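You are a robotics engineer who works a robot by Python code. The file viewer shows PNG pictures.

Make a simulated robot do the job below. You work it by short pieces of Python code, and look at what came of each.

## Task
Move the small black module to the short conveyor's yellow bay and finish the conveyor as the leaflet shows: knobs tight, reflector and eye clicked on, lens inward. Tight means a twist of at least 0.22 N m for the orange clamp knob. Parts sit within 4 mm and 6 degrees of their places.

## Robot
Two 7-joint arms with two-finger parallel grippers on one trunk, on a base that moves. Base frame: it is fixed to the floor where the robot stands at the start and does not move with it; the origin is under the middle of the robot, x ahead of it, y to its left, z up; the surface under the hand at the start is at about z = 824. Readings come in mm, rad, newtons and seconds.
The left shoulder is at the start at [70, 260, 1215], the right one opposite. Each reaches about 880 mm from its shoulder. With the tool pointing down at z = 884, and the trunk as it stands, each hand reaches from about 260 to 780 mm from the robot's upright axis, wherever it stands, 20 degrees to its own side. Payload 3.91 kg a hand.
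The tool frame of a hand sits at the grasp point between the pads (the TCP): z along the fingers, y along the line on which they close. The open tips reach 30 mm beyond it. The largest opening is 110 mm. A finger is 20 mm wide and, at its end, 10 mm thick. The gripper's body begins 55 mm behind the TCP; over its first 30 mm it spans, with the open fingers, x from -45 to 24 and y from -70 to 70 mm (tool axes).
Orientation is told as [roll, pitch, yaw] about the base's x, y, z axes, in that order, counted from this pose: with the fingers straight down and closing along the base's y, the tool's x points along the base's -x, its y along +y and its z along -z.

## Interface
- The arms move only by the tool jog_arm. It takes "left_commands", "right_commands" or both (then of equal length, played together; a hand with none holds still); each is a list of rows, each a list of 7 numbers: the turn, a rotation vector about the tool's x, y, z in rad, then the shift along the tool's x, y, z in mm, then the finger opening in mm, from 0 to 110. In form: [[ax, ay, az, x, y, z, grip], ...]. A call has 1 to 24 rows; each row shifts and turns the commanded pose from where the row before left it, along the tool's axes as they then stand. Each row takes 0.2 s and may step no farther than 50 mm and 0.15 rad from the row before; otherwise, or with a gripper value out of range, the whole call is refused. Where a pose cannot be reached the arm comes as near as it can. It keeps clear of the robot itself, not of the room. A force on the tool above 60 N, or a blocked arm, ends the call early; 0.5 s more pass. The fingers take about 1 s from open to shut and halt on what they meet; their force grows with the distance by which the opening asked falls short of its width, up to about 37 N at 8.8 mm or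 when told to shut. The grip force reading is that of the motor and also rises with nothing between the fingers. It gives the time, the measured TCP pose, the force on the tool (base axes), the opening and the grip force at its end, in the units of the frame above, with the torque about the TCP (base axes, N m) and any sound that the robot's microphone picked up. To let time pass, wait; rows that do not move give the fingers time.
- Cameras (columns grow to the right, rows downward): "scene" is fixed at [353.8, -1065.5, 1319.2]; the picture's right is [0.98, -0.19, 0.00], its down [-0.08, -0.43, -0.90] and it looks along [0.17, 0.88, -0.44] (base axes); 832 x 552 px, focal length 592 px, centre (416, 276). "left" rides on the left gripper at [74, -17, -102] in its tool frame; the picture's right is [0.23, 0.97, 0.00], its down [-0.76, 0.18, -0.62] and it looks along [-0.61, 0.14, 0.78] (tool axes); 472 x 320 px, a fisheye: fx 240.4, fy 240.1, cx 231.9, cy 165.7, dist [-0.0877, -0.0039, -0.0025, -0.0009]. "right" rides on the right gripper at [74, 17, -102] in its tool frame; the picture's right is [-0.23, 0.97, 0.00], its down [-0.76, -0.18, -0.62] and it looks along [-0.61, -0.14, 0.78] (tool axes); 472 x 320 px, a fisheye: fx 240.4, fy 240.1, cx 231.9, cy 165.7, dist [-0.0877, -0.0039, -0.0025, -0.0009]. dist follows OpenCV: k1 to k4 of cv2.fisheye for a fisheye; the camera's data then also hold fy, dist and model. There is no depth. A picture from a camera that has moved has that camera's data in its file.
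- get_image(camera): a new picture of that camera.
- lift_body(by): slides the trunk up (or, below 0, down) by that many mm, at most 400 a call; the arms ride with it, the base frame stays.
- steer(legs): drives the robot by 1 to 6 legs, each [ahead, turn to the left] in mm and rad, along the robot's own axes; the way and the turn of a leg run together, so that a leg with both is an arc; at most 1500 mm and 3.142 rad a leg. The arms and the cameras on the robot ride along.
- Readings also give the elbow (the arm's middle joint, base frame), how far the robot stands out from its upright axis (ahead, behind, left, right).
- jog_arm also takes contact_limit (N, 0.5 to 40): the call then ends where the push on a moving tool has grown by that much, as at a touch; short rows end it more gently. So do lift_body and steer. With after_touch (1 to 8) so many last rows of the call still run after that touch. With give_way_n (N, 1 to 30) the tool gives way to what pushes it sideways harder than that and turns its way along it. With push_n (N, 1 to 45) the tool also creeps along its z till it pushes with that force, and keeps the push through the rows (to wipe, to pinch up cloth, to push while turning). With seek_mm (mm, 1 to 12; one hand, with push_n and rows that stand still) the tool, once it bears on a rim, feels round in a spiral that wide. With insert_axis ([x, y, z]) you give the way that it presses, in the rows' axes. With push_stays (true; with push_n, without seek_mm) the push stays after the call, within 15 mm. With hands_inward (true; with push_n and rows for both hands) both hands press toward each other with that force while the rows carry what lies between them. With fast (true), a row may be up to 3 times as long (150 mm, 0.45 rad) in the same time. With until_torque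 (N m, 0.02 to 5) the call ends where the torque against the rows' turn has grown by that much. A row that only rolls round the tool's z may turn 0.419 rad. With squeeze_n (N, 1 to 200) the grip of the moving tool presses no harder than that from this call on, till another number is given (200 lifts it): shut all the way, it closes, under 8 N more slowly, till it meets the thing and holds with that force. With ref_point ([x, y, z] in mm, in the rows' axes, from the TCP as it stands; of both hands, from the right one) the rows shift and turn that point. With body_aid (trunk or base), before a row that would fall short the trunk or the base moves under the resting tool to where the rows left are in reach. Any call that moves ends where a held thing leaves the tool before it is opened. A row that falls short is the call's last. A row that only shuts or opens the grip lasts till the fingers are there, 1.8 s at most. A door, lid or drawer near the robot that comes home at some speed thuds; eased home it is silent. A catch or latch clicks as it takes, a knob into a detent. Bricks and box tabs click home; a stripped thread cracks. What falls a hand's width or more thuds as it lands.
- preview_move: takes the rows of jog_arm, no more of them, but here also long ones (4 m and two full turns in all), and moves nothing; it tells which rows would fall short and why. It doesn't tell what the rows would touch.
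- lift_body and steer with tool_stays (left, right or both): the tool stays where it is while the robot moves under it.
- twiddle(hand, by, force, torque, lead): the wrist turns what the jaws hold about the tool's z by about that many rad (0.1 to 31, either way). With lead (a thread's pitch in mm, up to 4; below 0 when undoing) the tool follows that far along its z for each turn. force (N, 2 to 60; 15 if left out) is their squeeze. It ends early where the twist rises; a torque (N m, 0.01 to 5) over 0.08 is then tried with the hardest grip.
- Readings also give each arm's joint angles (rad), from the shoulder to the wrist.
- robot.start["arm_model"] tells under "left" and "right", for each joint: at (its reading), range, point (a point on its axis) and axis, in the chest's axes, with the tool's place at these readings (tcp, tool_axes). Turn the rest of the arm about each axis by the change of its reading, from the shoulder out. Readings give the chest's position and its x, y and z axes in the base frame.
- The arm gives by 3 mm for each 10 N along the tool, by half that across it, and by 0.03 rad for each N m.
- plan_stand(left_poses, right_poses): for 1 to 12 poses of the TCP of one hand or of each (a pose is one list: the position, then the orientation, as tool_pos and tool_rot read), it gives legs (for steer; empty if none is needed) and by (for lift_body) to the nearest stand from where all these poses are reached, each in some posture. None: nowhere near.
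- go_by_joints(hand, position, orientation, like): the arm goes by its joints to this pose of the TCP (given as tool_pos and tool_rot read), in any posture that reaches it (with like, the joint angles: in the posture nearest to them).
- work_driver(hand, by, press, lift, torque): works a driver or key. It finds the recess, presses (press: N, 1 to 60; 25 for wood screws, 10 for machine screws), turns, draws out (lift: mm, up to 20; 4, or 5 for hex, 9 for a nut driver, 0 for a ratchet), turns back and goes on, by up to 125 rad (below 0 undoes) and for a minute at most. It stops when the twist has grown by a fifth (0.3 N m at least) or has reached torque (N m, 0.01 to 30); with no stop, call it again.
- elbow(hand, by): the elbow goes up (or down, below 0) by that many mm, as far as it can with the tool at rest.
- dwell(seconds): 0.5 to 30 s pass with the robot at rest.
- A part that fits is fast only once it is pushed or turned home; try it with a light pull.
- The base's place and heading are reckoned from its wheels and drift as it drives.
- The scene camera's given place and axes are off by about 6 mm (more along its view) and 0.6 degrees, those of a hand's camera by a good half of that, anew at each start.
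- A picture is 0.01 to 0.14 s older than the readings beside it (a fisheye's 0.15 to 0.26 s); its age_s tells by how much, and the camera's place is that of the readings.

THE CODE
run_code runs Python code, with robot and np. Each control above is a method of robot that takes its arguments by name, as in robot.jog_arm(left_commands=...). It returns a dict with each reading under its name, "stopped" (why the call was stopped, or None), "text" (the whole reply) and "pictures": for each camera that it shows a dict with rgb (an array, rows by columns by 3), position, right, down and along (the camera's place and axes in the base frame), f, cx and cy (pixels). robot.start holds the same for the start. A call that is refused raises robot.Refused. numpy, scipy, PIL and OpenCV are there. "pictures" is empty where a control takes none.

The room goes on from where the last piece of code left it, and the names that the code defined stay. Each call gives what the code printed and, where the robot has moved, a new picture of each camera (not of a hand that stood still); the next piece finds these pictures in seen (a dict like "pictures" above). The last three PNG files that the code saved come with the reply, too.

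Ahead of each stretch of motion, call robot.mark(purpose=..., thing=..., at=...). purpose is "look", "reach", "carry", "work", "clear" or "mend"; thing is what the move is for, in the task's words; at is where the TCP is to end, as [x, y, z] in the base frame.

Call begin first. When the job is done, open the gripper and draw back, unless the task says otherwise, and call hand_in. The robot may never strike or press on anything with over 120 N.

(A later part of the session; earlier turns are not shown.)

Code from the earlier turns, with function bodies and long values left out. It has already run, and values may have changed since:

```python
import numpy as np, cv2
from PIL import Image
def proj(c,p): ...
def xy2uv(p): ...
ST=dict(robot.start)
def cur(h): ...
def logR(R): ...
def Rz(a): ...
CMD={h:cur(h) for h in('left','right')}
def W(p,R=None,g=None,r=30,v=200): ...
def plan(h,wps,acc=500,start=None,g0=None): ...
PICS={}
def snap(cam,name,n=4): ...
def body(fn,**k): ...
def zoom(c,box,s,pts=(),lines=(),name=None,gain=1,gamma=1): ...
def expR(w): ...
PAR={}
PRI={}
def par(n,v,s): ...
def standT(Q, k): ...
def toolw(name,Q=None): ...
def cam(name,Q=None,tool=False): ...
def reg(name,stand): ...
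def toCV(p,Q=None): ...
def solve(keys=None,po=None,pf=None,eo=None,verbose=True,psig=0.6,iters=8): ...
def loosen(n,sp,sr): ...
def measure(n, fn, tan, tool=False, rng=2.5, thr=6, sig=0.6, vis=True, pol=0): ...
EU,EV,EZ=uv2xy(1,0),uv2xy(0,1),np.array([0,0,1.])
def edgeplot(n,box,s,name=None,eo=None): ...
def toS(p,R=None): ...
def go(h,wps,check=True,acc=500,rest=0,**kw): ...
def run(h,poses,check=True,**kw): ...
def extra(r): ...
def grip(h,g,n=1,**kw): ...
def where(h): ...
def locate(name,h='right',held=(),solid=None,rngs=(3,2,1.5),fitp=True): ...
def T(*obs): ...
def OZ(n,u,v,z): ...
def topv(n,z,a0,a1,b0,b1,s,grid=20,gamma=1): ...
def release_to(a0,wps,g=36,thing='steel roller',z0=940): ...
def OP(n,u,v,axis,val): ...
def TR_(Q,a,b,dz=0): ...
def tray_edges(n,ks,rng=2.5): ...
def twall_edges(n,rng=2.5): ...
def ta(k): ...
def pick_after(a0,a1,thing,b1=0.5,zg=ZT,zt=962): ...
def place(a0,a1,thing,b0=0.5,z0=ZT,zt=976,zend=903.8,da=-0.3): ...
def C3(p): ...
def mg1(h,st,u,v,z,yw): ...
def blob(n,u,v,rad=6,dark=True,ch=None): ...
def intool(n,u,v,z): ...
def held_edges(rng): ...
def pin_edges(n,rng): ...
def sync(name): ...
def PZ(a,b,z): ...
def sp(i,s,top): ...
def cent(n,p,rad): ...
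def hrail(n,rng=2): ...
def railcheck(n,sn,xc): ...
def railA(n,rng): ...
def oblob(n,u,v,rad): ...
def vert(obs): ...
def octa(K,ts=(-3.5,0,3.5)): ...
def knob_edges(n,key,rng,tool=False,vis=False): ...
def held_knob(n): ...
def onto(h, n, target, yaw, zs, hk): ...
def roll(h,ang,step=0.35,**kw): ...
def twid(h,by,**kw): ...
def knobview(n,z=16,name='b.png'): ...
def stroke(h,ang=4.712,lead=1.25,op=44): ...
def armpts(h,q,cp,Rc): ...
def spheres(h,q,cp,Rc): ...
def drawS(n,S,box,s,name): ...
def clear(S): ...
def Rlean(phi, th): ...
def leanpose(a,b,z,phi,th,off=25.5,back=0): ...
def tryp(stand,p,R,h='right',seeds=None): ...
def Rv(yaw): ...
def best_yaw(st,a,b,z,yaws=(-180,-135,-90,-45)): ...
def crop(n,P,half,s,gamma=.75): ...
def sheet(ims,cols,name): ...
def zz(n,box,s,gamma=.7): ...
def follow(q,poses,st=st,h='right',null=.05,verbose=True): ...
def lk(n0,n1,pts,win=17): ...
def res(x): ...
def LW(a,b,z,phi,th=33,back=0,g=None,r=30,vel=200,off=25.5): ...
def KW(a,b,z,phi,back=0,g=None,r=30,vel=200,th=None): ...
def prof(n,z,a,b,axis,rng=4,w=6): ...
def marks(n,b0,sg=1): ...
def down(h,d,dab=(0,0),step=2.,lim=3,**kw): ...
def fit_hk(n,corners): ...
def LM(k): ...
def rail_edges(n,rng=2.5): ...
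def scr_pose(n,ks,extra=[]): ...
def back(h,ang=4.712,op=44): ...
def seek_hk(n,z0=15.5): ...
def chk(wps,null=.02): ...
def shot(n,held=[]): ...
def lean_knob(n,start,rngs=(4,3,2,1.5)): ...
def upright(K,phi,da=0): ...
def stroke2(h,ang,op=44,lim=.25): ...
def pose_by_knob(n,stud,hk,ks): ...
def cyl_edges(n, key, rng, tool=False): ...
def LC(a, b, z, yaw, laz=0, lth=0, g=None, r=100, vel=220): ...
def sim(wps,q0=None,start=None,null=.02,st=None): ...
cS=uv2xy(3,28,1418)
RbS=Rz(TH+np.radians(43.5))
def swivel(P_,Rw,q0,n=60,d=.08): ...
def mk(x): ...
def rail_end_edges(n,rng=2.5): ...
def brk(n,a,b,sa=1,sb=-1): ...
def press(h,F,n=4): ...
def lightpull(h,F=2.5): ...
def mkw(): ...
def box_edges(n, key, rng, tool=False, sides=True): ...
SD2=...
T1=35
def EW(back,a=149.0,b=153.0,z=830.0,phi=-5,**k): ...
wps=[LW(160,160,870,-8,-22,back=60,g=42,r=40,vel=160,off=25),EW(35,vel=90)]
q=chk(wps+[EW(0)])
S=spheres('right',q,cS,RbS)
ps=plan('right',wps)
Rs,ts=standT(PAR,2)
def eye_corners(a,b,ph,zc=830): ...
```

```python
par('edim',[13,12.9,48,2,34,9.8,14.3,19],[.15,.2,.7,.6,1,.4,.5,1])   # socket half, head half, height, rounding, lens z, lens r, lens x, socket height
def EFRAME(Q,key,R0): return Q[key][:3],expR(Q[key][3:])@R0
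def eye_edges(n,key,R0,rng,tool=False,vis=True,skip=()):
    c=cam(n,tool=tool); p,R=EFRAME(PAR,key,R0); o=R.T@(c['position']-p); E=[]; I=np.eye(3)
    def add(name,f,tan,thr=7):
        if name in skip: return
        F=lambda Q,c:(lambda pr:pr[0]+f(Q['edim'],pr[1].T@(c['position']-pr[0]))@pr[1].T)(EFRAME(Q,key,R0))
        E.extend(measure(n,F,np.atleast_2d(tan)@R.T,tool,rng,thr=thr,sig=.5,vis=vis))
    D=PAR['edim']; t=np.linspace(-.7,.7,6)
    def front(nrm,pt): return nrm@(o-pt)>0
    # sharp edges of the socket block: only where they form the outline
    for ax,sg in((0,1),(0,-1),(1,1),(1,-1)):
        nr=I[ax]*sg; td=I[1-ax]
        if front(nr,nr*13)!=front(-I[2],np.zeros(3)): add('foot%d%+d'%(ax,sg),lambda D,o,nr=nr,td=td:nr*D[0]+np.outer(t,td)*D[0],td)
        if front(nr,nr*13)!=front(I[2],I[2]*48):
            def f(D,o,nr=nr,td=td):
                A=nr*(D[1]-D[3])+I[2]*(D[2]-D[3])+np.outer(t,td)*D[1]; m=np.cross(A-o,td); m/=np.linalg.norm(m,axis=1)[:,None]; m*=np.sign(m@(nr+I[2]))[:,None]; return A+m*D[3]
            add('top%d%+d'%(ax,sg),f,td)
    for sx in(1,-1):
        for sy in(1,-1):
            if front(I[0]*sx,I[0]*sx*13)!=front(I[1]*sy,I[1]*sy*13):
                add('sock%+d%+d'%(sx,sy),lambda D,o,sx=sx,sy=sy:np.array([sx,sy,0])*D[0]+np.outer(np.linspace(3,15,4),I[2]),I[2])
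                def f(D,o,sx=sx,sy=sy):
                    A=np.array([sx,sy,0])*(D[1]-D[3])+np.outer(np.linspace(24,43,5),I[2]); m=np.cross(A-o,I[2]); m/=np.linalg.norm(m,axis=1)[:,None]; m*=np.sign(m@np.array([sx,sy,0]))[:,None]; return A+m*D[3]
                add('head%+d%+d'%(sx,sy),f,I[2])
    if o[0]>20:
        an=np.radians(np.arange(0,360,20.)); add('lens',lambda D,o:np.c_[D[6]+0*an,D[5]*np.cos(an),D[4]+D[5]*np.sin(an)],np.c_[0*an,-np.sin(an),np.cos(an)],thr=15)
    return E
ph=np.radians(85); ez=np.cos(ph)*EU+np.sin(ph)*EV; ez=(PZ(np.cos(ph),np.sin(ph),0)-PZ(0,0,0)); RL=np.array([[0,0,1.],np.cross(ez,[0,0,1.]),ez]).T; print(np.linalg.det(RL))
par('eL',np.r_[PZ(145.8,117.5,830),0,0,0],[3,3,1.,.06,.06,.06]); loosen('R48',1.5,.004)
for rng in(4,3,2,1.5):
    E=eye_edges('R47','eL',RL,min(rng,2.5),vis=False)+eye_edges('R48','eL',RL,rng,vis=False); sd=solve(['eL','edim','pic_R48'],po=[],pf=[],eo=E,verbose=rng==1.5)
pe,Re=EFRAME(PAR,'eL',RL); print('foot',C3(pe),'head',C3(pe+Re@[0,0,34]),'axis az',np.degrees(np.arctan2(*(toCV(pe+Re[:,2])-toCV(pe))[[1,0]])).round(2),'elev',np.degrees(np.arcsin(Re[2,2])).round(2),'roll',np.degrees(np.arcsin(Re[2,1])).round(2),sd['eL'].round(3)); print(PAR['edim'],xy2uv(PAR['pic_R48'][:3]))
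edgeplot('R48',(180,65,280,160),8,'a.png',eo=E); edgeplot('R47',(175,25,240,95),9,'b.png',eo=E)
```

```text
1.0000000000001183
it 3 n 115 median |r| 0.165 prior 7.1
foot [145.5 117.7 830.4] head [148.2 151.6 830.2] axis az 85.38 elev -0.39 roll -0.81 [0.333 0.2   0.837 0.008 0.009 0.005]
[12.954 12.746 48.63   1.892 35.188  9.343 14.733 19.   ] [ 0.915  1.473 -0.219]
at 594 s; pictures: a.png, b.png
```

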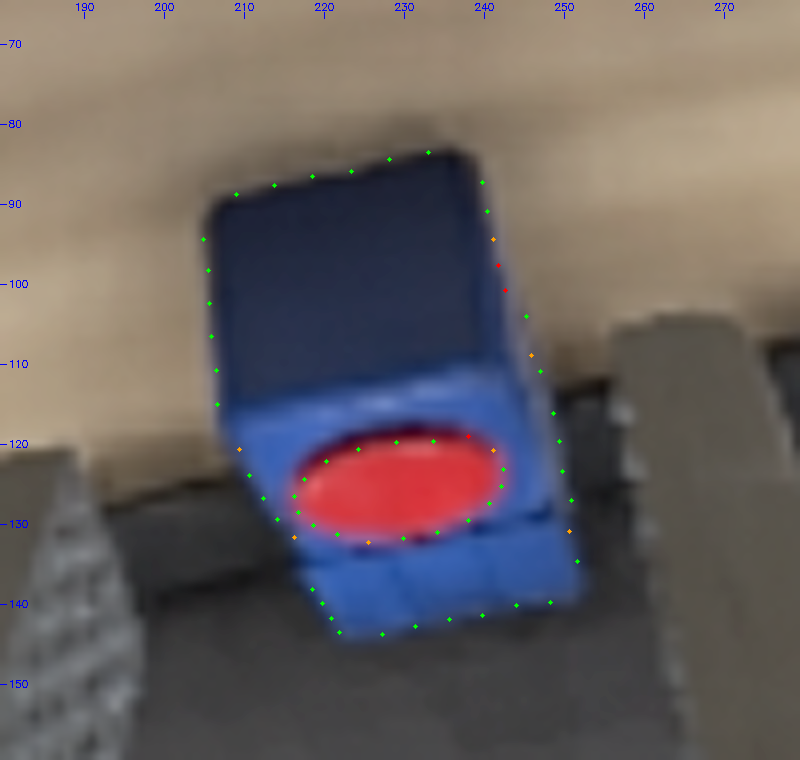

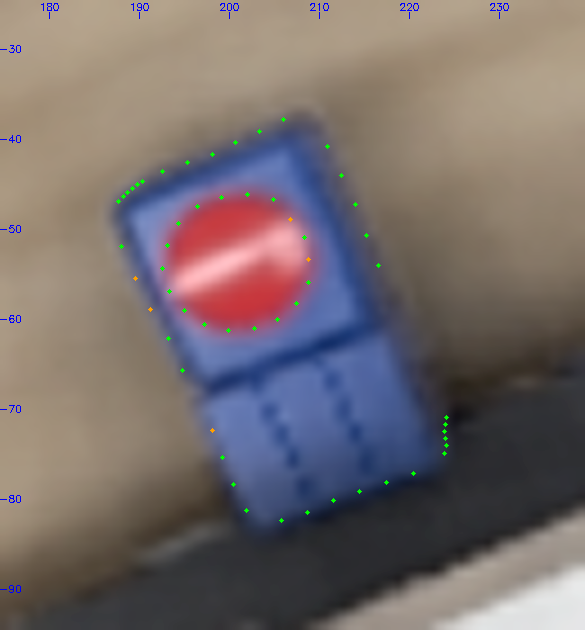

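```python
sync('R48')
g_=C3(pe+Re@[0,0,32])
wps=[LW(g_[0],g_[1],830.3,-4.6,-T1,back=15,off=24.5,r=6,vel=60,g=40),LW(g_[0],g_[1],830.3,-4.6,-T1,off=24.5,vel=35,g=38)]
r=go('right',wps,rest=1); assert not r['stopped'] and abs(ST['right_force'][2])<6
r=grip('right',0); r=grip('right',0,2)
shot('R49')
p,R=toolw('R49'); RH=R.T@Re
par('eH',np.r_[R.T@(pe-p),0,0,0],[2,1.5,2,.02,.02,.02]); PRI['edim']=(PAR['edim'].copy(),np.array([.1,.1,.3,.3,.5,.2,.3,1]))
SK=('head+1+1','head+1-1','head-1+1','head-1-1','top1+1','top1-1','sock-1+1','sock-1-1','foot1+1','foot1-1')
for rng in(4,3,2,1.5):
    E=eye_edges('R49','eH',RH,rng,tool=True,vis=False,skip=SK); sd=solve(['eH'],po=[],pf=[],eo=E,verbose=rng==1.5)
fH,RHf=EFRAME(PAR,'eH',RH); print('foot in tool',fH.round(2),'grip pt',(fH+RHf@[0,0,32]).round(2),'axis',RHf[:,2].round(3),np.degrees(np.arctan2(RHf[0,2],-RHf[2,2])).round(2),np.degrees(PAR['eH'][3:]).round(2),sd['eH'].round(3))
edgeplot('R49',(170,80,290,200),7,'a.png',eo=E)
```

```text
right t 595.3 uvz [ 61.4 552.3 850.9] rpy [   0.11  -35.24 -186.06] err [-1.4 -1.7  0.5] F [0.4 0.  0.1] T [0.02 0.02 0.02] w 38.3 gf 0.1 q [ 1.08  0.84 -2.12  1.24 -0.77  0.54 -0.28] stop None
right t 596.1 uvz [ 61.  552.8 851.5] rpy [   0.    -35.12 -186.12] err [-1.8 -1.3  1.1] F [-0.5 -0.  -0.4] T [-0.   -0.01  0.05] w 25.3 gf 36.7 q [ 1.08  0.84 -2.12  1.25 -0.77  0.54 -0.28] stop None
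right t 596.6 uvz [ 61.1 552.7 851.5] rpy [   0.    -35.12 -186.12] err [-1.7 -1.3  1.1] F [-0.3  0.7  0. ] T [ 0.04 -0.04  0.  ] w 25.3 gf 37.1 q [ 1.08  0.84 -2.12  1.25 -0.77  0.54 -0.28] stop None
it 1 n 33 median |r| 0.121 prior 2.3
foot in tool [-26.1    0.14  42.34] grip pt [ 0.05  0.05 23.91] axis [ 0.817 -0.003 -0.576] 54.82 [-0.29  0.48  0.4 ] [0.361 0.301 0.462 0.009 0.005 0.01 ]
at 597 s; pictures: scene, right, a.png
```

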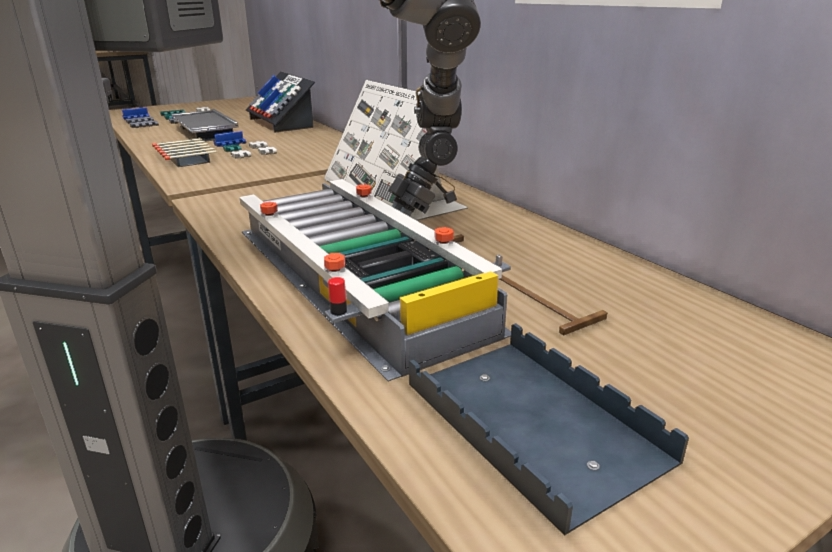

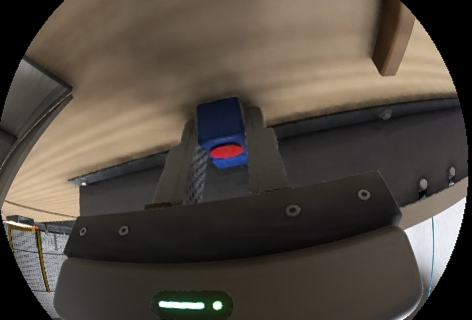

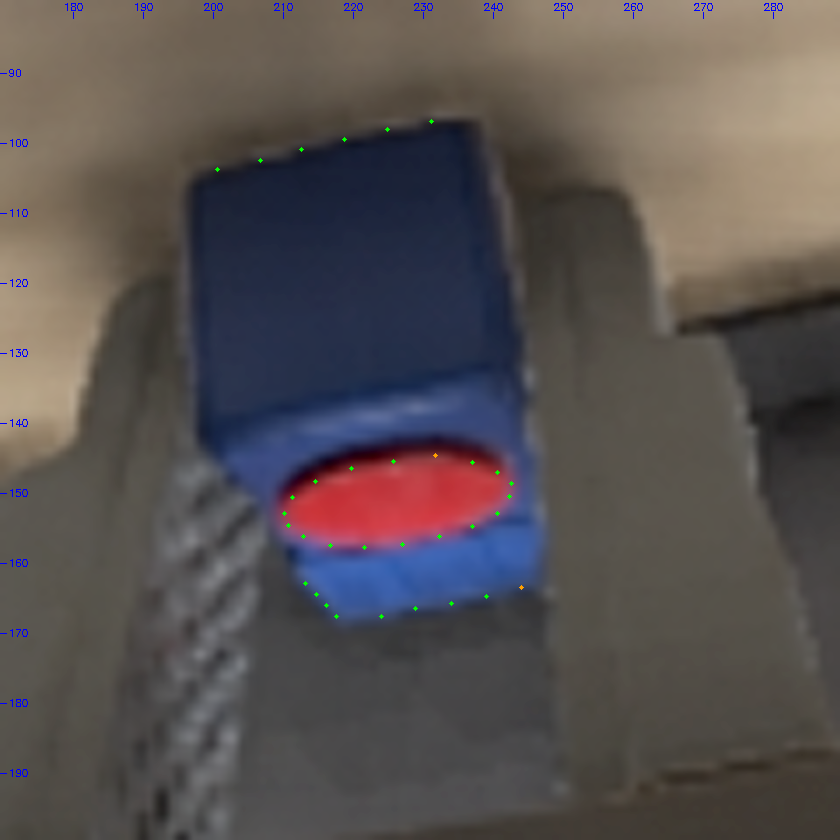

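```python
EA=PZ(1,0,0)-PZ(0,0,0); EB=PZ(0,1,0)-PZ(0,0,0); REW=np.array([-EB,EA,[0,0,1.]]).T
def EPw(a,b,z):
    fH,RHf=EFRAME(PAR,'eH',RH); Rw=REW@RHf.T; return PZ(a,b,z)-Rw@fH,Rw
def EP(a,b,z,**k): return W(*toS(*EPw(a,b,z)),**k)
DT=np.radians(30); bc=np.r_[np.array(ST['chest position'])[:2],0]
ph_,Rh_=toS(*EPw(524.6,161,965)); ph_=bc+Rz(DT)@(ph_-bc); Rh_=Rz(DT)@Rh_
p,R=CMD['right']
Rm=R@expR(.4*logR(R.T@Rh_))
wps=[W(p+[0,0,5]-R[:,2]*8,None,None,r=4,v=50),W(p+[0,0,10]-R[:,2]*55+EA*5,None,None,r=25,v=110),W(toS(PZ(200,235,985))[0],Rm,None,r=60,v=170),W(ph_,Rh_,None,v=170)]
q=chk(wps); ps=plan('right',wps); Rs,ts=standT(PAR,2); print(len(ps))
for p_,R_,g in ps: print(C3(Rs@(p_+R_@fH)+ts),end=' ')
ST3=(3,28,13.5,1417); print()
follow(q,[EPw(524.6,161,965),EPw(524.6,146,921),EPw(524.6,146,898),(EPw(524.6,146,898)[0]+[0,0,70]-30*EB,EPw(0,0,0)[1])],st=ST3,null=.02)
```

```text
0 [149.5 168.2 861.9] [ 1.08  0.85 -2.08  1.24 -0.82  0.53 -0.31] err 0.0 margin 0.45(j3) {'wall': 191, 'leaf': 30, 'table': 49}
1 [156.7 195.1 905.4] [ 1.18  0.91 -2.07  1.28 -0.93  0.56 -0.36] err 0.0 margin 0.49(j3) {'wall': 166, 'leaf': 32, 'table': 64}
2 [200. 235. 985.] [ 1.36  1.33 -2.    1.91 -0.86 -0.2  -0.47] err 0.0 margin 0.51(j3) {'wall': 171, 'leaf': 42, 'table': 122}
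3 [ 214.4  284.6 1010.7] [ 0.86  1.41 -2.17  2.02  0.87 -0.69 -1.8 ] err 0.0 margin 0.40(j3) {'wall': 188, 'leaf': 91, 'table': 187}
20 rows: every row is in reach
20
[145.8 120.8 837.4] [146.7 125.5 846.8] [149.3 135.4 862.7] [154.  148.4 882.7] [161.2 158.4 894.4] [169.  167.5 903.2] [176.6 177.  912.3] [184.  187.  921.7] [190.8 197.2 930.6] [196.  207.5 937.3] [199.5 217.7 941.7] [201.3 227.8 943.8] [202.2 238.  945.1] [203.  248.2 946.9] [203.6 258.5 949.3] [204.1 268.8 952.1] [204.4 279.1 955.5] [204.6 289.2 959.4] [204.7 298.  963.3] [204.7 301.6 965. ] 
0 [524.5 126.4 966.7] [ 0.68  1.32 -2.09  1.92  0.98 -0.66 -1.81] err 0.0 margin 0.41(j3) {'wall': 358, 'leaf': 423, 'table': 143}
1 [524.5 126.4 943.7] [ 0.58  1.27 -2.01  1.84  0.97 -0.64 -1.79] err 0.0 margin 0.49(j3) {'wall': 372, 'leaf': 417, 'table': 120}
2 [ 524.5   96.4 1013.7] [ 0.52  1.44 -1.94  2.12  1.05 -0.66 -1.97] err 0.0 margin 0.40(j4) {'wall': 375, 'leaf': 421, 'table': 129}
at 597 s; pictures: scene
```

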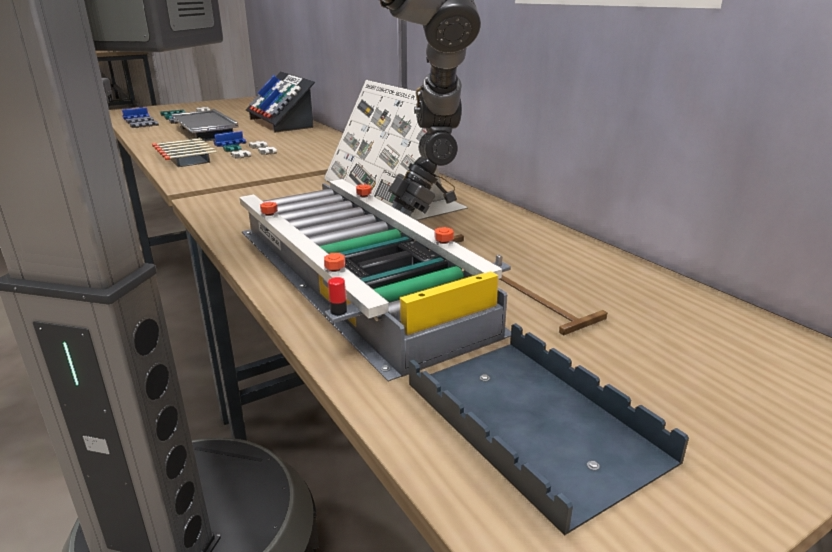

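```python
robot.mark(purpose='mend',thing='eye',at=EP(524.6,146.2,898.5)['p'].round(0).tolist())
r=go('right',wps); print(r.get('heard'))
```

```text
right t 601.1 uvz [ 129.4  673.3 1014.2] rpy [  -0.06   54.72 -151.63] err [-1.  -0.5  3.5] F [ 0.3  1.6 -0.2] T [-0.03  0.02  0.  ] w 25.3 gf 37.2 q [ 0.84  1.42 -2.14  2.03  0.87 -0.7  -1.81] stop None
None
at 601 s; pictures: scene, right
```

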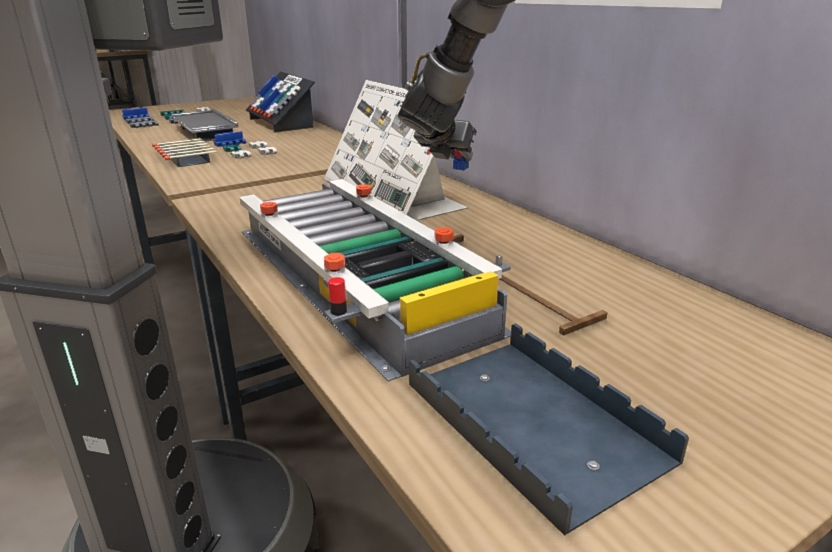

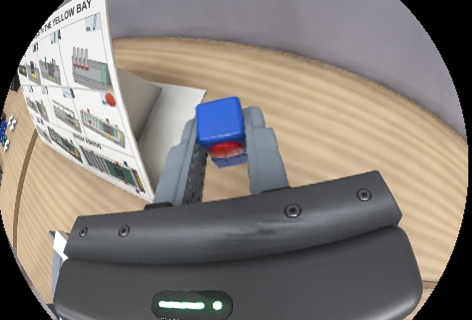

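```python
robot.mark(purpose='carry',thing='eye',at=EP(524.6,146.2,898.5)['p'].round(0).tolist())
r=body(robot.steer,legs=[[0,-float(DT)]]); print(r['stopped'],r.get('heard'),ST['robot x, y, heading']); print(where('right'))
par('stand3',PAR['stand2']*0.5,[6,6,.02]); STAND=3
shot('R50',[([-40,-15,0],[25,15,55])])
Image.fromarray(zoom(cam('R50'),(120,60,360,220),5,pts=[PZ(524.6,146.2,916),PZ(524.6,146.2,898.5),PZ(425.5,103.7,935.3),PZ(565,119.7,914.3)],gamma=1)).save('a.png'); print(C3(toolw('R50')[0]))
```

```text
left t 603.6 uvz [-399.8  288.7 1030.3] rpy [ 0.46 -0.11 36.25] err [ 0.4  0.1 -0.8] F [-0.2  0.5  0.3] T [-0.02  0.02 -0.02] w 47.6 gf 0.1 q [ 1.79  0.74 -2.55  2.27 -0.8  -0.36 -3.01] stop None
right t 603.6 uvz [ 430.   526.9 1009.6] rpy [  -0.11   54.83 -181.19] err [-1.1  0.1  3.5] F [ 0.2 -0.2 -0.5] T [-0.02 -0.03 -0.02] w 25.3 gf 36.6 q [ 0.84  1.42 -2.14  2.03  0.87 -0.7  -1.81] stop None
[24.8, 8.6, 0.612] [26.0, 5.5, 1420.1] [438.0, 284.0, 581.0, 702.0]
None None [24.8, 8.6, 0.612]
[ 516.7  143.6 1009.6]
[ 520.6  140.7 1010.2]
at 604 s; pictures: scene, right, left, a.png
```

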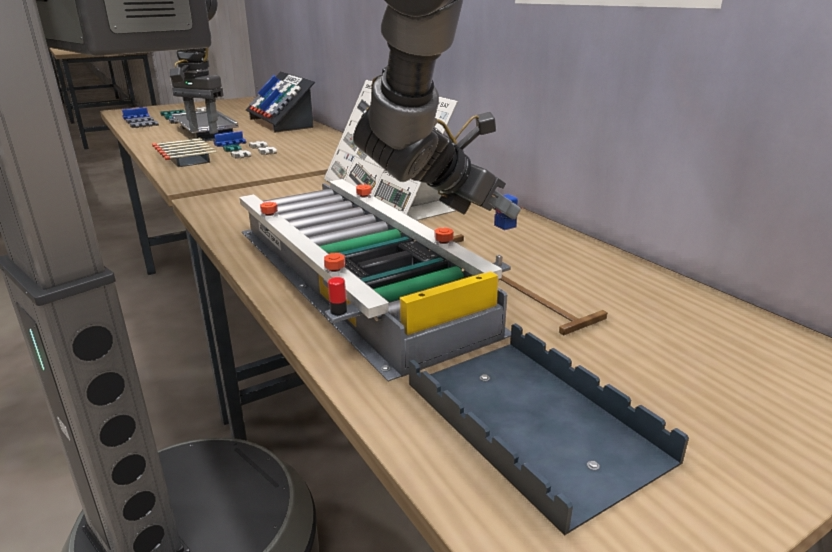

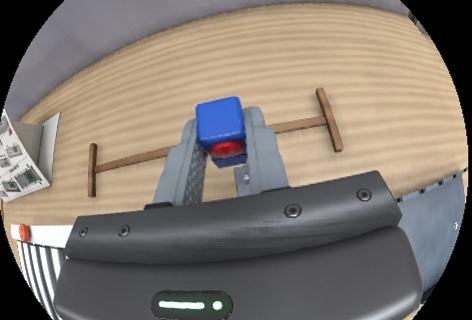

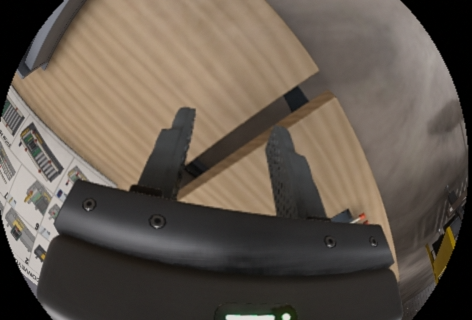

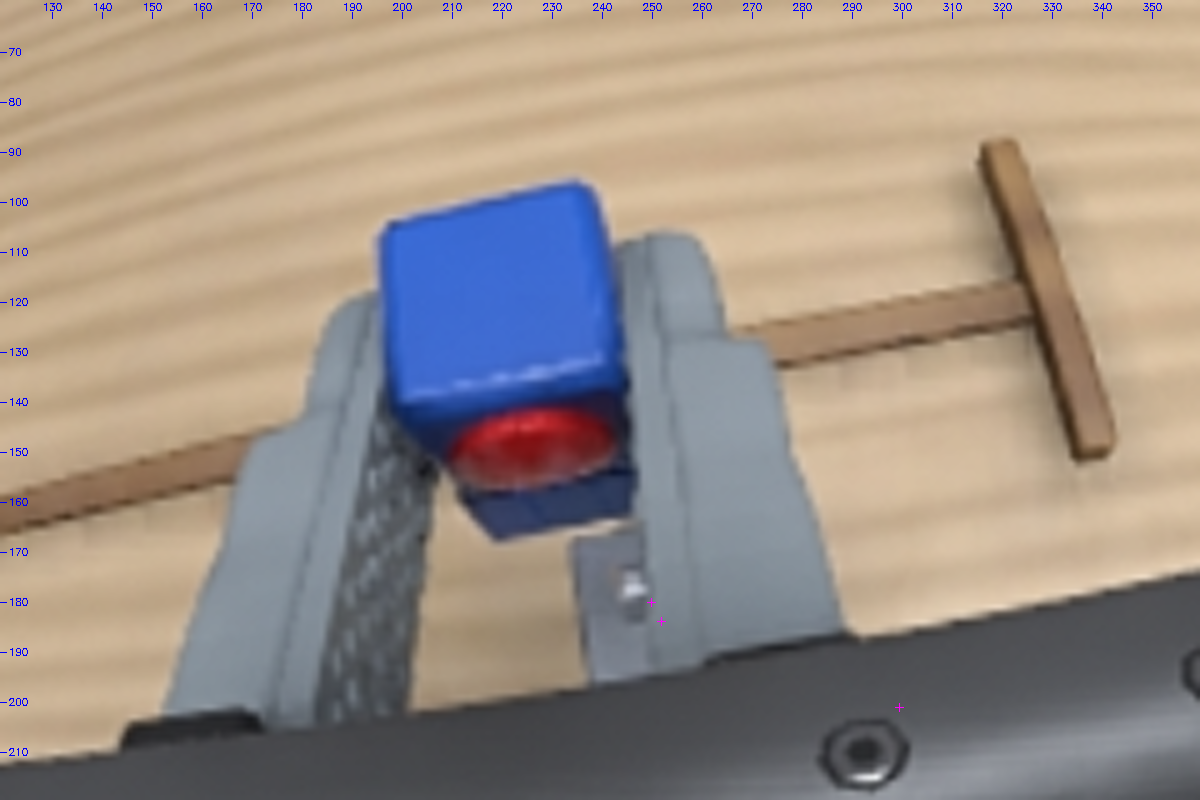

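```python
Image.fromarray(zoom(cam('R50'),(225,155,265,200),18,gamma=1.2)).save('a.png')
ims=[zoom(cam('R50'),(70,130,130,210),7),zoom(cam('R50'),(300,80,360,160),7),zoom(cam('R50'),(0,180,60,260),7),zoom(cam('R21'),(50,20,110,100),7),zoom(cam('R21'),(315,0,375,80),7),zoom(cam('S8'),(555,280,615,360),7)]
sheet(ims,3,'b.png')
```

```text
at 604 s; pictures: a.png, b.png
```

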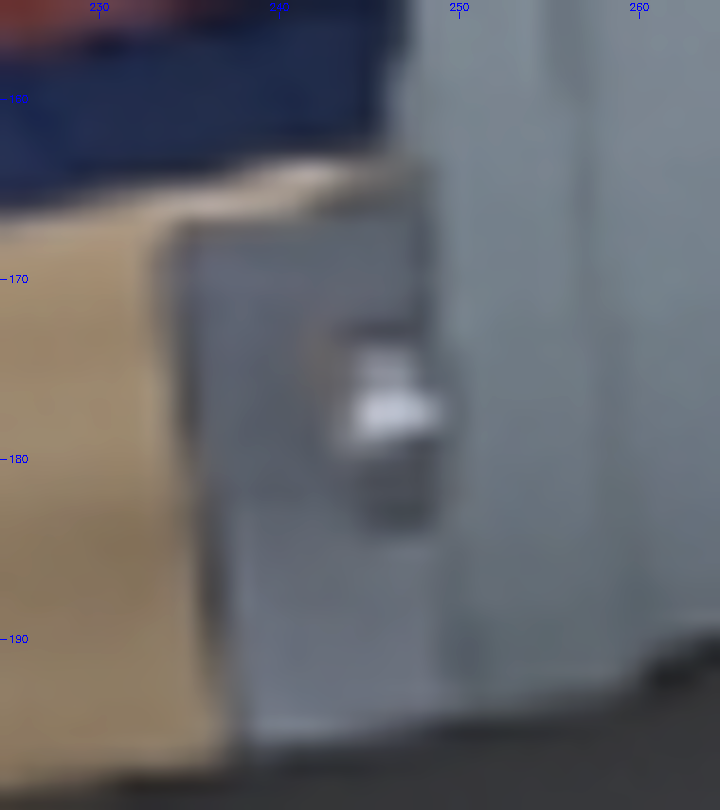

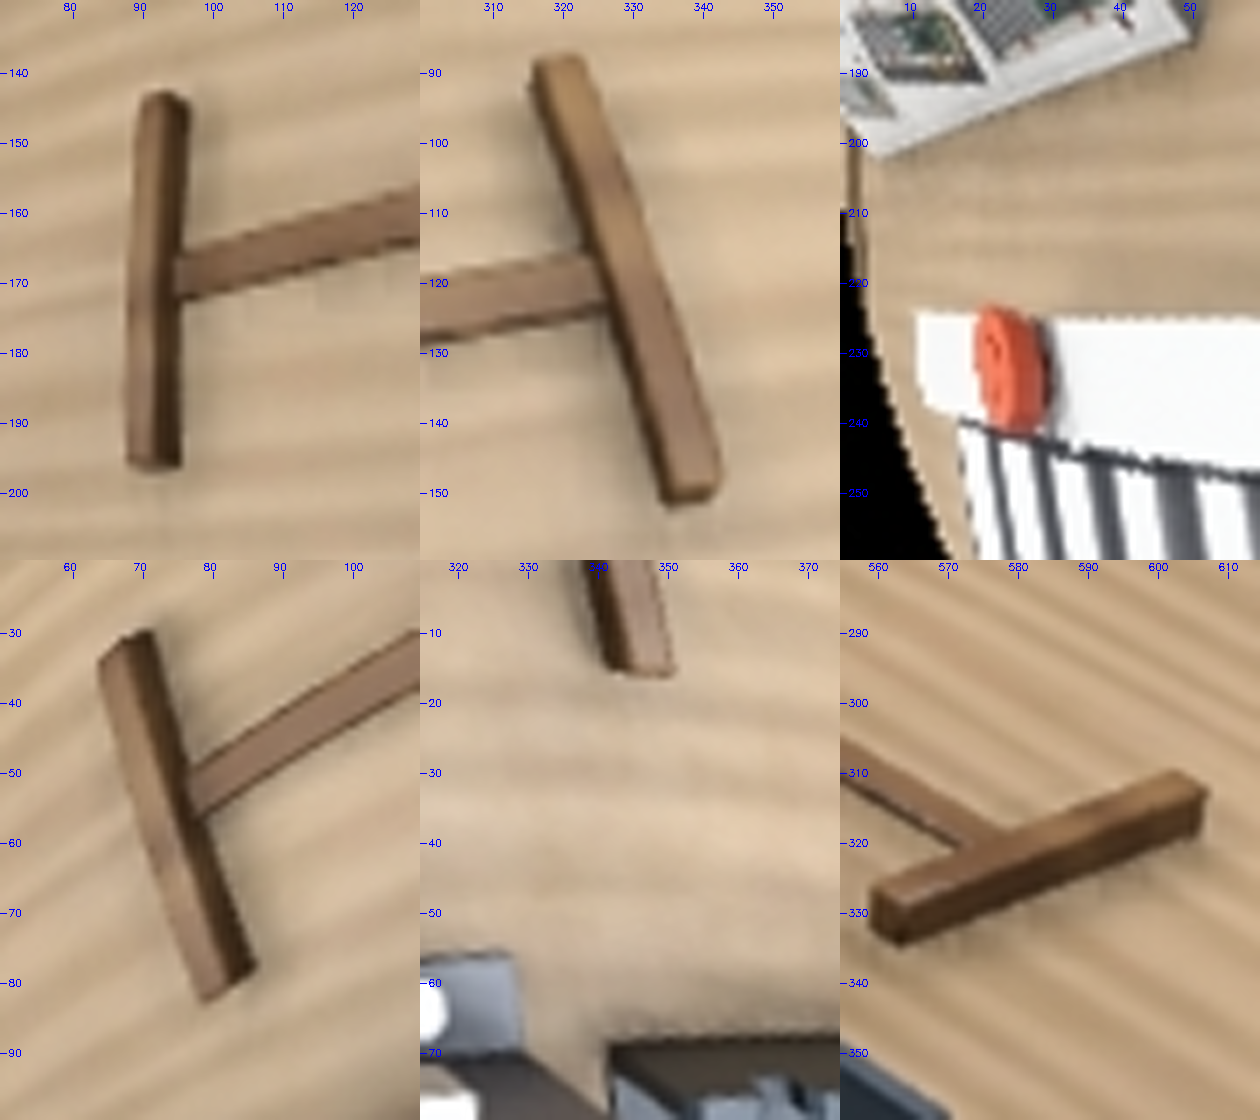

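```python
LMK=[(817,(86,77.3),(95.3,196.2)),(817,(71.3,29.5),(96.7,144.8)),(831,(78.5,82.8),(87.5,195.5)),(831,(63.7,34),(90,143.3)),(817,(341,15),(334.3,152)),(831,(351,15.8),(342.7,148))]
po=[]
for i,(z,u21,u50) in enumerate(LMK):
    o=OZ('R21',*u21,z); k='lmk%d'%i; par(k,o,[8,8,.7 if z==817 else 2.]); f=lambda Q,k=k:PZ(*Q[k]); po+=[('R21',f,np.array(u21,float)),('R50',f,np.array(u50,float))]
po+=[('R50',lambda Q:PZ(124.9,103.7,935.3),np.array([22,231.])),('R50',lambda Q:PZ(511.3,162.2,898.5),np.array([233.6,167])),('R50',lambda Q:PZ(524.5,146.2,916.5),np.array([245.7,176.3]))]
loosen('R50',1.,.004)
sd=solve(['stand3','pic_R50']+['lmk%d'%i for i in range(6)],po=po,pf=[],eo=[],psig=.5,iters=15)
print(PAR['stand3'],sd['stand3'],PAR['pic_R50'].round(4),[(proj(cam(n),f(PAR))-uv).ravel().round(1).tolist() for n,f,uv in po if n=='R50'])
for rng in(2.5,1.5):
    E=eye_edges('R50','eH',RH,rng,tool=True,vis=False,skip=SK); sd=solve(['eH'],po=[],pf=[],eo=E,verbose=rng==1.5)
def eye_world(n):
    fH,RHf=EFRAME(PAR,'eH',RH); p,R=toolw(n); Rr=REW.T@R@RHf; rv=np.degrees(REW@logR(Rr)); print(n,'foot',C3(p+R@fH),'off upright (about a,b,z)',np.round([rv@EA,rv@EB,rv[2]],2),'in tool',fH.round(2)); return C3(p+R@fH)
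eye_world('R50')
Image.fromarray(np.hstack([topv('R50',916.5,505,545,126,166,14,grid=5),topv('R50',898.5,505,545,126,166,14,grid=5)])).save('a.png')
```

```text
it 4 n 30 median |r| 0.141 prior 1.0
[-0.301 -2.095  0.005] [1.238 1.469 0.004] [-0.066 -0.095  0.141 -0.001  0.002  0.001] [[0.2, -0.3], [0.3, -0.1], [0.2, -0.1], [0.0, 0.2], [0.0, 0.4], [0.1, 0.0], [-0.9, 0.6], [-0.7, -0.1], [0.3, -0.3]]
it 1 n 23 median |r| 0.062 prior 3.5
R50 foot [523.8 156.5 965.8] off upright (about a,b,z) [ 0.98 -0.59 -0.06] in tool [-24.92   0.5   41.74]
at 604 s; pictures: a.png
```

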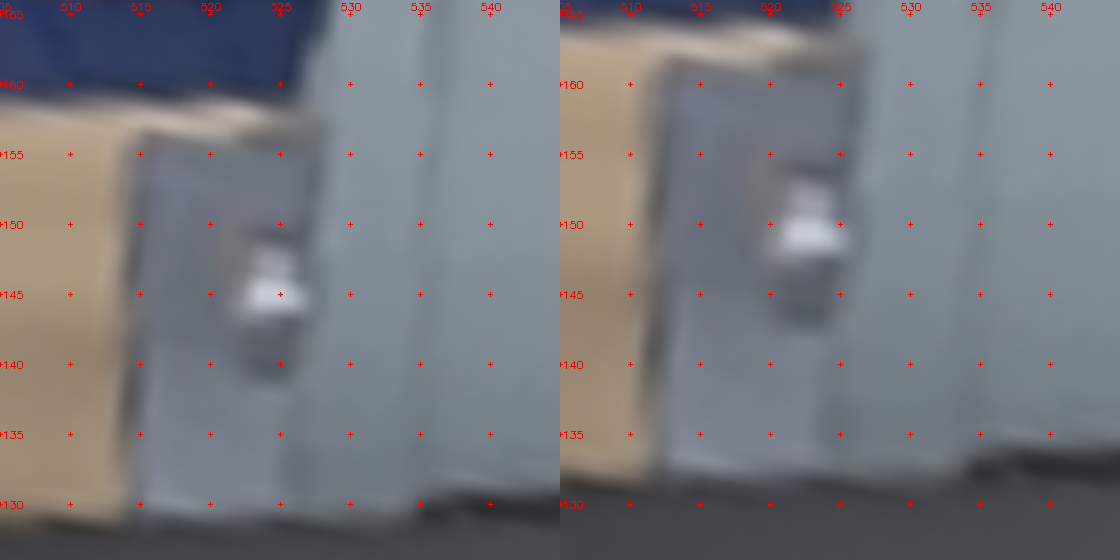

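```python
PRI['eH']=(PRI['eH'][0],np.array([1.5,1.,1.5,.01,.007,.012]))
for rng in(2,1.5):
    E=eye_edges('R49','eH',RH,rng,tool=True,vis=False,skip=SK)+eye_edges('R50','eH',RH,rng,tool=True,vis=False,skip=SK); sd=solve(['eH'],po=[],pf=[],eo=E,verbose=rng==1.5)
eye_world('R50'); PF_=(524.7,146.3); ST2=(3,28,14,1420)
sync('R50')
wps=[EP(PF_[0],PF_[1],935,r=10,v=100),EP(PF_[0],PF_[1],922.5,v=45)]
chk(wps+[EP(PF_[0],PF_[1],896)])
r=go('right',wps,rest=2)
shot('R51',[([-40,-15,0],[25,15,55])]); PAR['pic_R51']=PAR['pic_R50'].copy(); eye_world('R51')
ims=[zoom(cam('R51'),(50,130,110,220),7,pts=[PZ(*PAR['lmk%d'%i]) for i in range(6)]),zoom(cam('R51'),(310,70,370,160),7,pts=[PZ(*PAR['lmk%d'%i]) for i in range(6)]),zoom(cam('R51'),(205,125,265,215),7,pts=[PZ(511.3,162.2,898.5),PZ(511.3,130,898.5),PZ(524.7-4,142.3,898.5),PZ(524.7+4,142.3,898.5)])]
sheet(ims,3,'a.png')
```

```text
it 1 n 56 median |r| 0.212 prior 6.4
R50 foot [523.7 156.3 964.9] off upright (about a,b,z) [-0.03 -0.39  0.07] in tool [-25.81   0.34  42.13]
0 [524.6 126.9 980.4] [ 0.67  1.35 -2.07  1.95  0.96 -0.66 -1.82] err 0.0 margin 0.43(j3) {'wall': 362, 'leaf': 427, 'table': 157}
1 [524.6 126.9 967.9] [ 0.59  1.33 -1.99  1.91  0.96 -0.65 -1.81] err 0.0 margin 0.50(j5) {'wall': 371, 'leaf': 423, 'table': 144}
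2 [524.6 126.9 941.4] [ 0.51  1.27 -1.93  1.82  0.96 -0.63 -1.78] err 0.0 margin 0.51(j5) {'wall': 371, 'leaf': 417, 'table': 118}
5 rows: every row is in reach
right t 605.0 uvz [430.6 518.  968.3] rpy [  -0.8    54.95 -181.76] err [-1.   1.2  0.4] F [ 0.1 -0.5 -0.5] T [-0.01 -0.03 -0.03] w 25.3 gf 37.2 q [ 0.69  1.32 -2.1   1.91  0.98 -0.66 -1.79] stop None
R51 foot [524.4 147.5 923.2] off upright (about a,b,z) [0.21 0.   0.  ] in tool [-25.81   0.34  42.13]
at 605 s; pictures: scene, right, a.png
```

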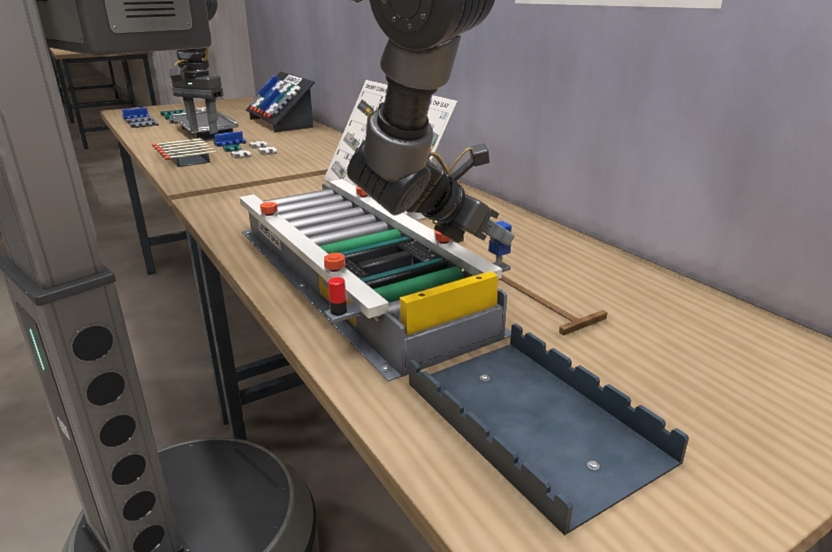

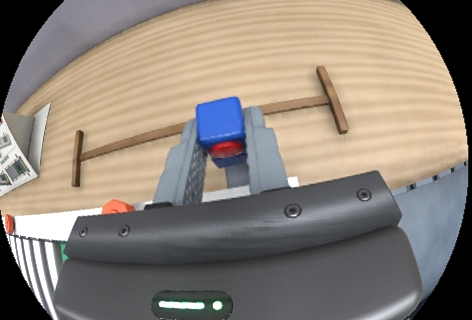

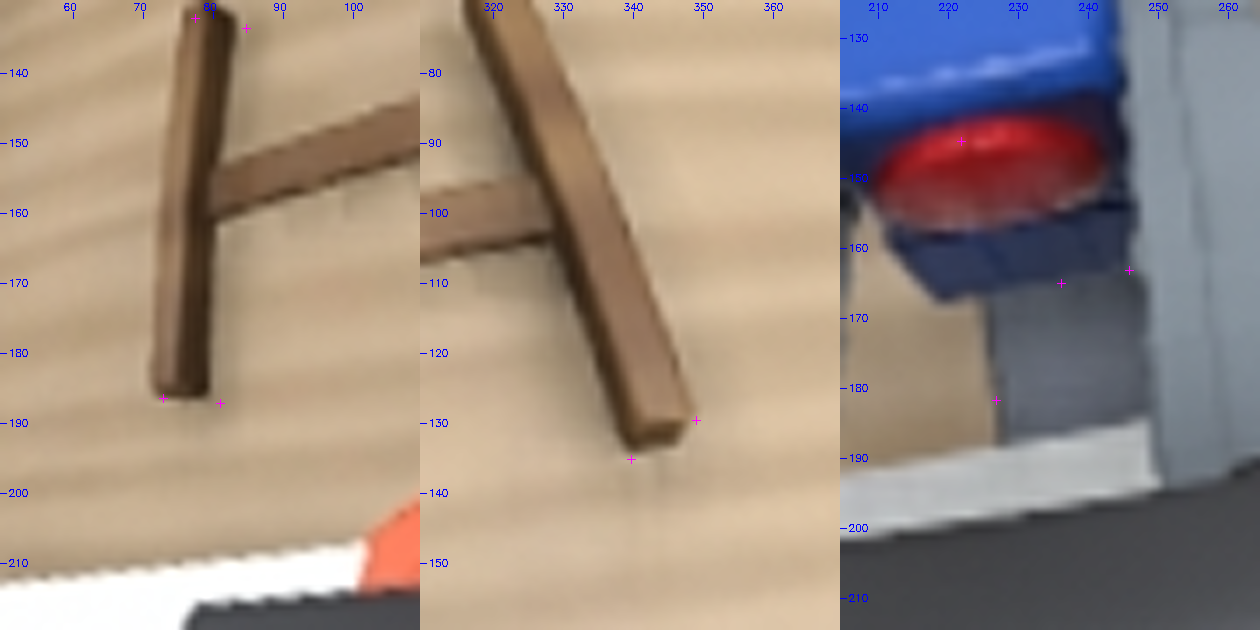

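```python
PRI['pic_R51']=(PAR['pic_R50'].copy(),np.array([2,2,2,.005,.005,.005]))
po=[('R51',(lambda Q,i=i:PZ(*Q['lmk%d'%i])),np.array(uv,float)) for i,uv in((0,(79.5,186.4)),(1,(83.3,132.7)),(2,(71.2,185.5)),(4,(339,134)),(5,(348.6,128.7)))]
for rng in(3,2):
    c=PICS['R51']; S0=c['solid']; c['solid']=dict(rollers=[],module=0,extra=[([a-22,b-22,14],[a+22,b+22,46]) for a in(125,425.5) for b in(104,-104)])
    aa=np.r_[180:400:20.,455:485:8.,505:530:4.,552:563:3.]
    E=measure('R51',lambda Q,c:PZ(aa,119.7+0*aa,914.3),EU,rng=rng,thr=20,sig=.5,vis=False)
    bb=np.arange(126,138,2.); E+=measure('R51',lambda Q,c:PZ(511.5+0*bb,bb,898.0),EV,rng=rng,thr=15,sig=.5,vis=False); c['solid']=S0
    sd=solve(['pic_R51'],po=po,pf=[],eo=E,psig=.5,verbose=rng==2)
print(PAR['pic_R51'].round(3),sd['pic_R51'].round(3),[(proj(cam(n),f(PAR))-uv).ravel().round(1).tolist() for n,f,uv in po]); ft=eye_world('R51')
edgeplot('R51',(20,150,330,240),4,'a.png',eo=E)
fH,RHf=EFRAME(PAR,'eH',RH); p,R=toolw('R51'); cs=[p+R@(fH+RHf@[x,y,0]) for x,y in((13,13),(13,-13),(-13,-13),(-13,13),(13,13))]
shotS=snap('scene','S9',4); reg('S9',1); Image.fromarray(zoom(cam('S9'),(470,210,530,280),12,pts=cs+[PZ(524.6,146.2,916.5),PZ(524.6,146.2,898.5)])).save('b.png')
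```

```text
it 2 n 35 median |r| 0.097 prior 2.1
[-1.047 -0.587 -1.712 -0.004 -0.001  0.   ] [0.218 0.244 0.647 0.002 0.003 0.001] [[0.0, -0.2], [0.2, -0.1], [0.1, -0.1], [0.1, 0.1], [-0.1, -0.2]]
R51 foot [524.8 146.5 921.4] off upright (about a,b,z) [ 0.29 -0.26  0.  ] in tool [-25.81   0.34  42.13]
at 605 s; pictures: a.png, b.png
```

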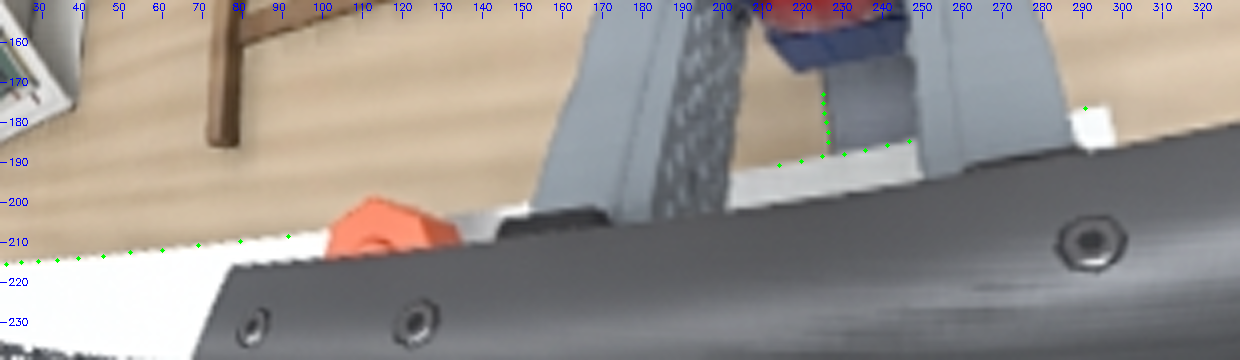

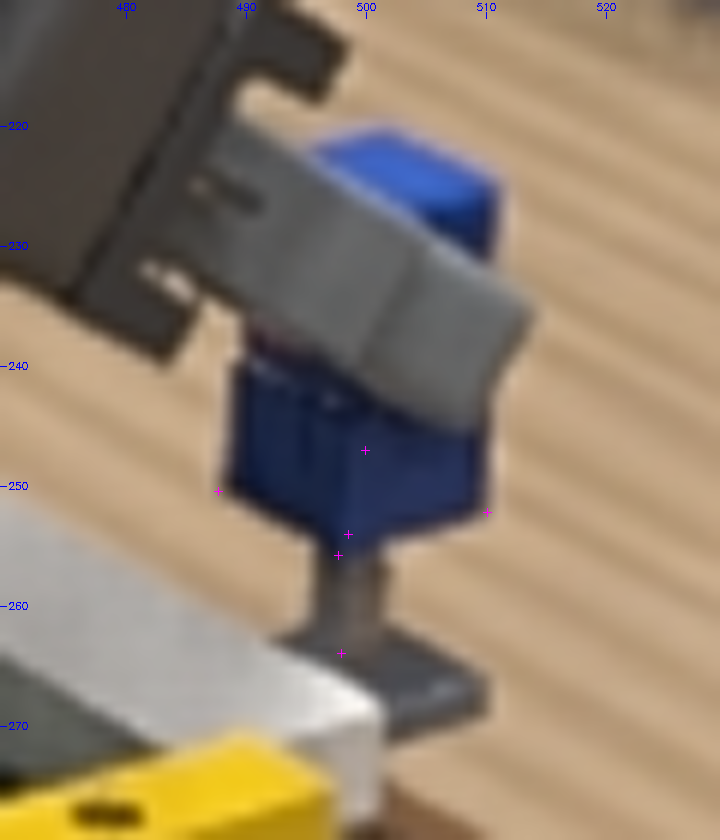

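```python
sync('R51'); z0=cur('right')[0][2]
robot.mark(purpose='work',thing='eye',at=(cur('right')[0]-[0,0,22]).round(0).tolist())
r=down('right',25.5,(-.1,0),step=2.5,lim=5); print('went',round(z0-cur('right')[0][2],1),r.get('heard'))
```

```text
| stopped in row 5 (right hand): the force on the tool changed by as much as was asked; the commanded pose now lies on the row's line, as far along as the tool got
right t 606.4 uvz [431.  517.1 963.2] rpy [  -0.63   54.95 -181.65] err [0. 0. 0.] F [-0.1  0.  -0.6] T [ 0.02 -0.02 -0.03] w 25.3 gf 36.7 q [ 0.68  1.3  -2.1   1.89  0.98 -0.66 -1.78] stop stopped in row 5 (right hand): the force on the tool changed by as much as was asked; the commanded pose now lies on the row's line, as far along as the tool got
went 5.1 None
at 606 s; pictures: scene, right
```

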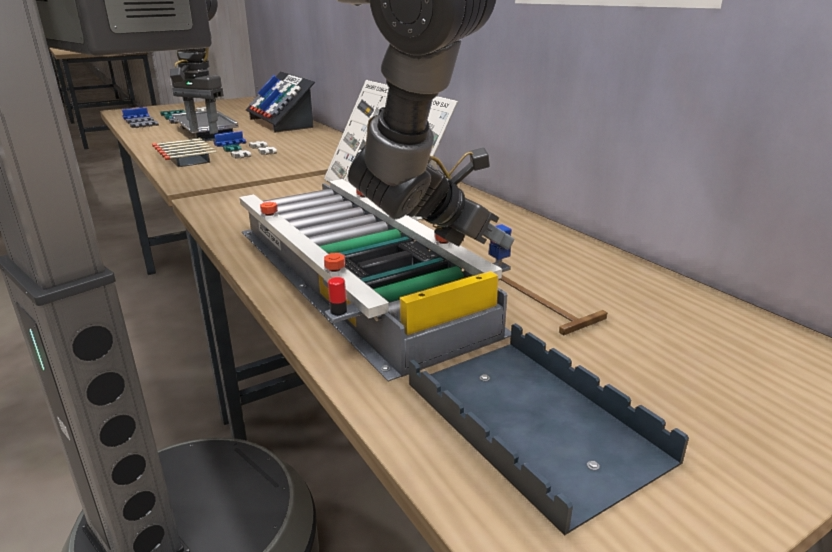

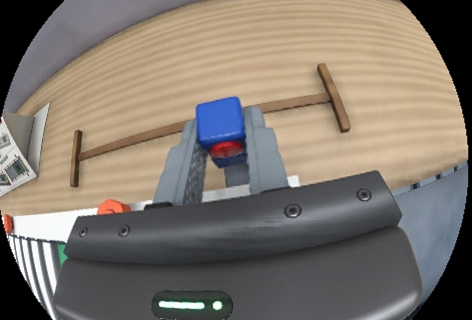

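```python
shot('R52',[([-40,-15,0],[25,15,55])]); PAR['pic_R52']=PAR['pic_R51'].copy(); PRI['pic_R52']=(PAR['pic_R51'].copy(),np.array([2,2,2,.003,.003,.003]))
def fit_far(n,ref):
    pts=[proj(cam(ref),PZ(*PAR['lmk%d'%i])).ravel() for i in(0,1,2,4,5)]; p1,e=lk(ref,n,pts,13)
    po=[(n,(lambda Q,i=i:PZ(*Q['lmk%d'%i])),np.array(uv,float)) for i,uv in zip((0,1,2,4,5),p1)]
    for rng in(3,2):
        aa=np.r_[180:380:20.,462:485:8.,505:530:4.,555:563:3.]
        E=measure(n,lambda Q,c:PZ(aa,119.7+0*aa,914.3),EU,rng=rng,thr=20,sig=.5,vis=False)
        bb=np.arange(126,136,2.); E+=measure(n,lambda Q,c:PZ(511.5+0*bb,bb,898.0),EV,rng=rng,thr=15,sig=.5,vis=False)
        sd=solve(['pic_'+n],po=po,pf=[],eo=E,psig=.5,verbose=rng==2)
    return E
E=fit_far('R52','R51')
old=PAR['eH'].copy()
for rng in(2,1.5):
    E=eye_edges('R52','eH',RH,rng,tool=True,vis=False,skip=SK); sd=solve(['eH'],po=[],pf=[],eo=E,verbose=rng==1.5)
ft=eye_world('R52'); PAR['eH']=old; ft=eye_world('R52')
c=snap('scene','S10',8); reg('S10',1)
fH,RHf=EFRAME(PAR,'eH',RH); p,R=toolw('R52'); cs=[p+R@(fH+RHf@[x,y,0]) for x,y in((13,13),(13,-13),(-13,-13),(-13,13))]
a1=zoom(cam('S10'),(480,235,520,275),16,gamma=.6); a2=zoom(cam('S8'),(480,235,520,275),16,gamma=.6); Image.fromarray(np.hstack([a1,a2])).save('a.png')
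print([proj(cam('S10'),x).ravel().round(2) for x in cs]); print([proj(cam('S10'),PZ(524.6+x,146.2+y,908)).ravel().round(2) for x,y in((4,-4),(-4,-4),(-4,4),(4,4))])
print(np.abs(PICS['R52']['rgb'].astype(float)-PICS['R51']['rgb'].astype(float))[100:166,200:243].mean())
```

```text
it 2 n 33 median |r| 0.1 prior 2.2
it 2 n 20 median |r| 0.149 prior 5.6
R52 foot [524.8 146.8 916.3] off upright (about a,b,z) [ 0.39 -0.12  0.07] in tool [-25.56   0.62  41.76]
R52 foot [524.5 146.9 915.9] off upright (about a,b,z) [ 0.37 -0.1  -0.04] in tool [-25.81   0.34  42.13]
[array([497.63, 258.77]), array([487.64, 253.36]), array([499.89, 249.84]), array([510.  , 255.11])]
[array([497.88, 260.09]), array([494.8 , 258.41]), array([498.57, 257.33]), array([501.66, 258.99])]
2.7650927883486025
at 606 s; pictures: a.png
```

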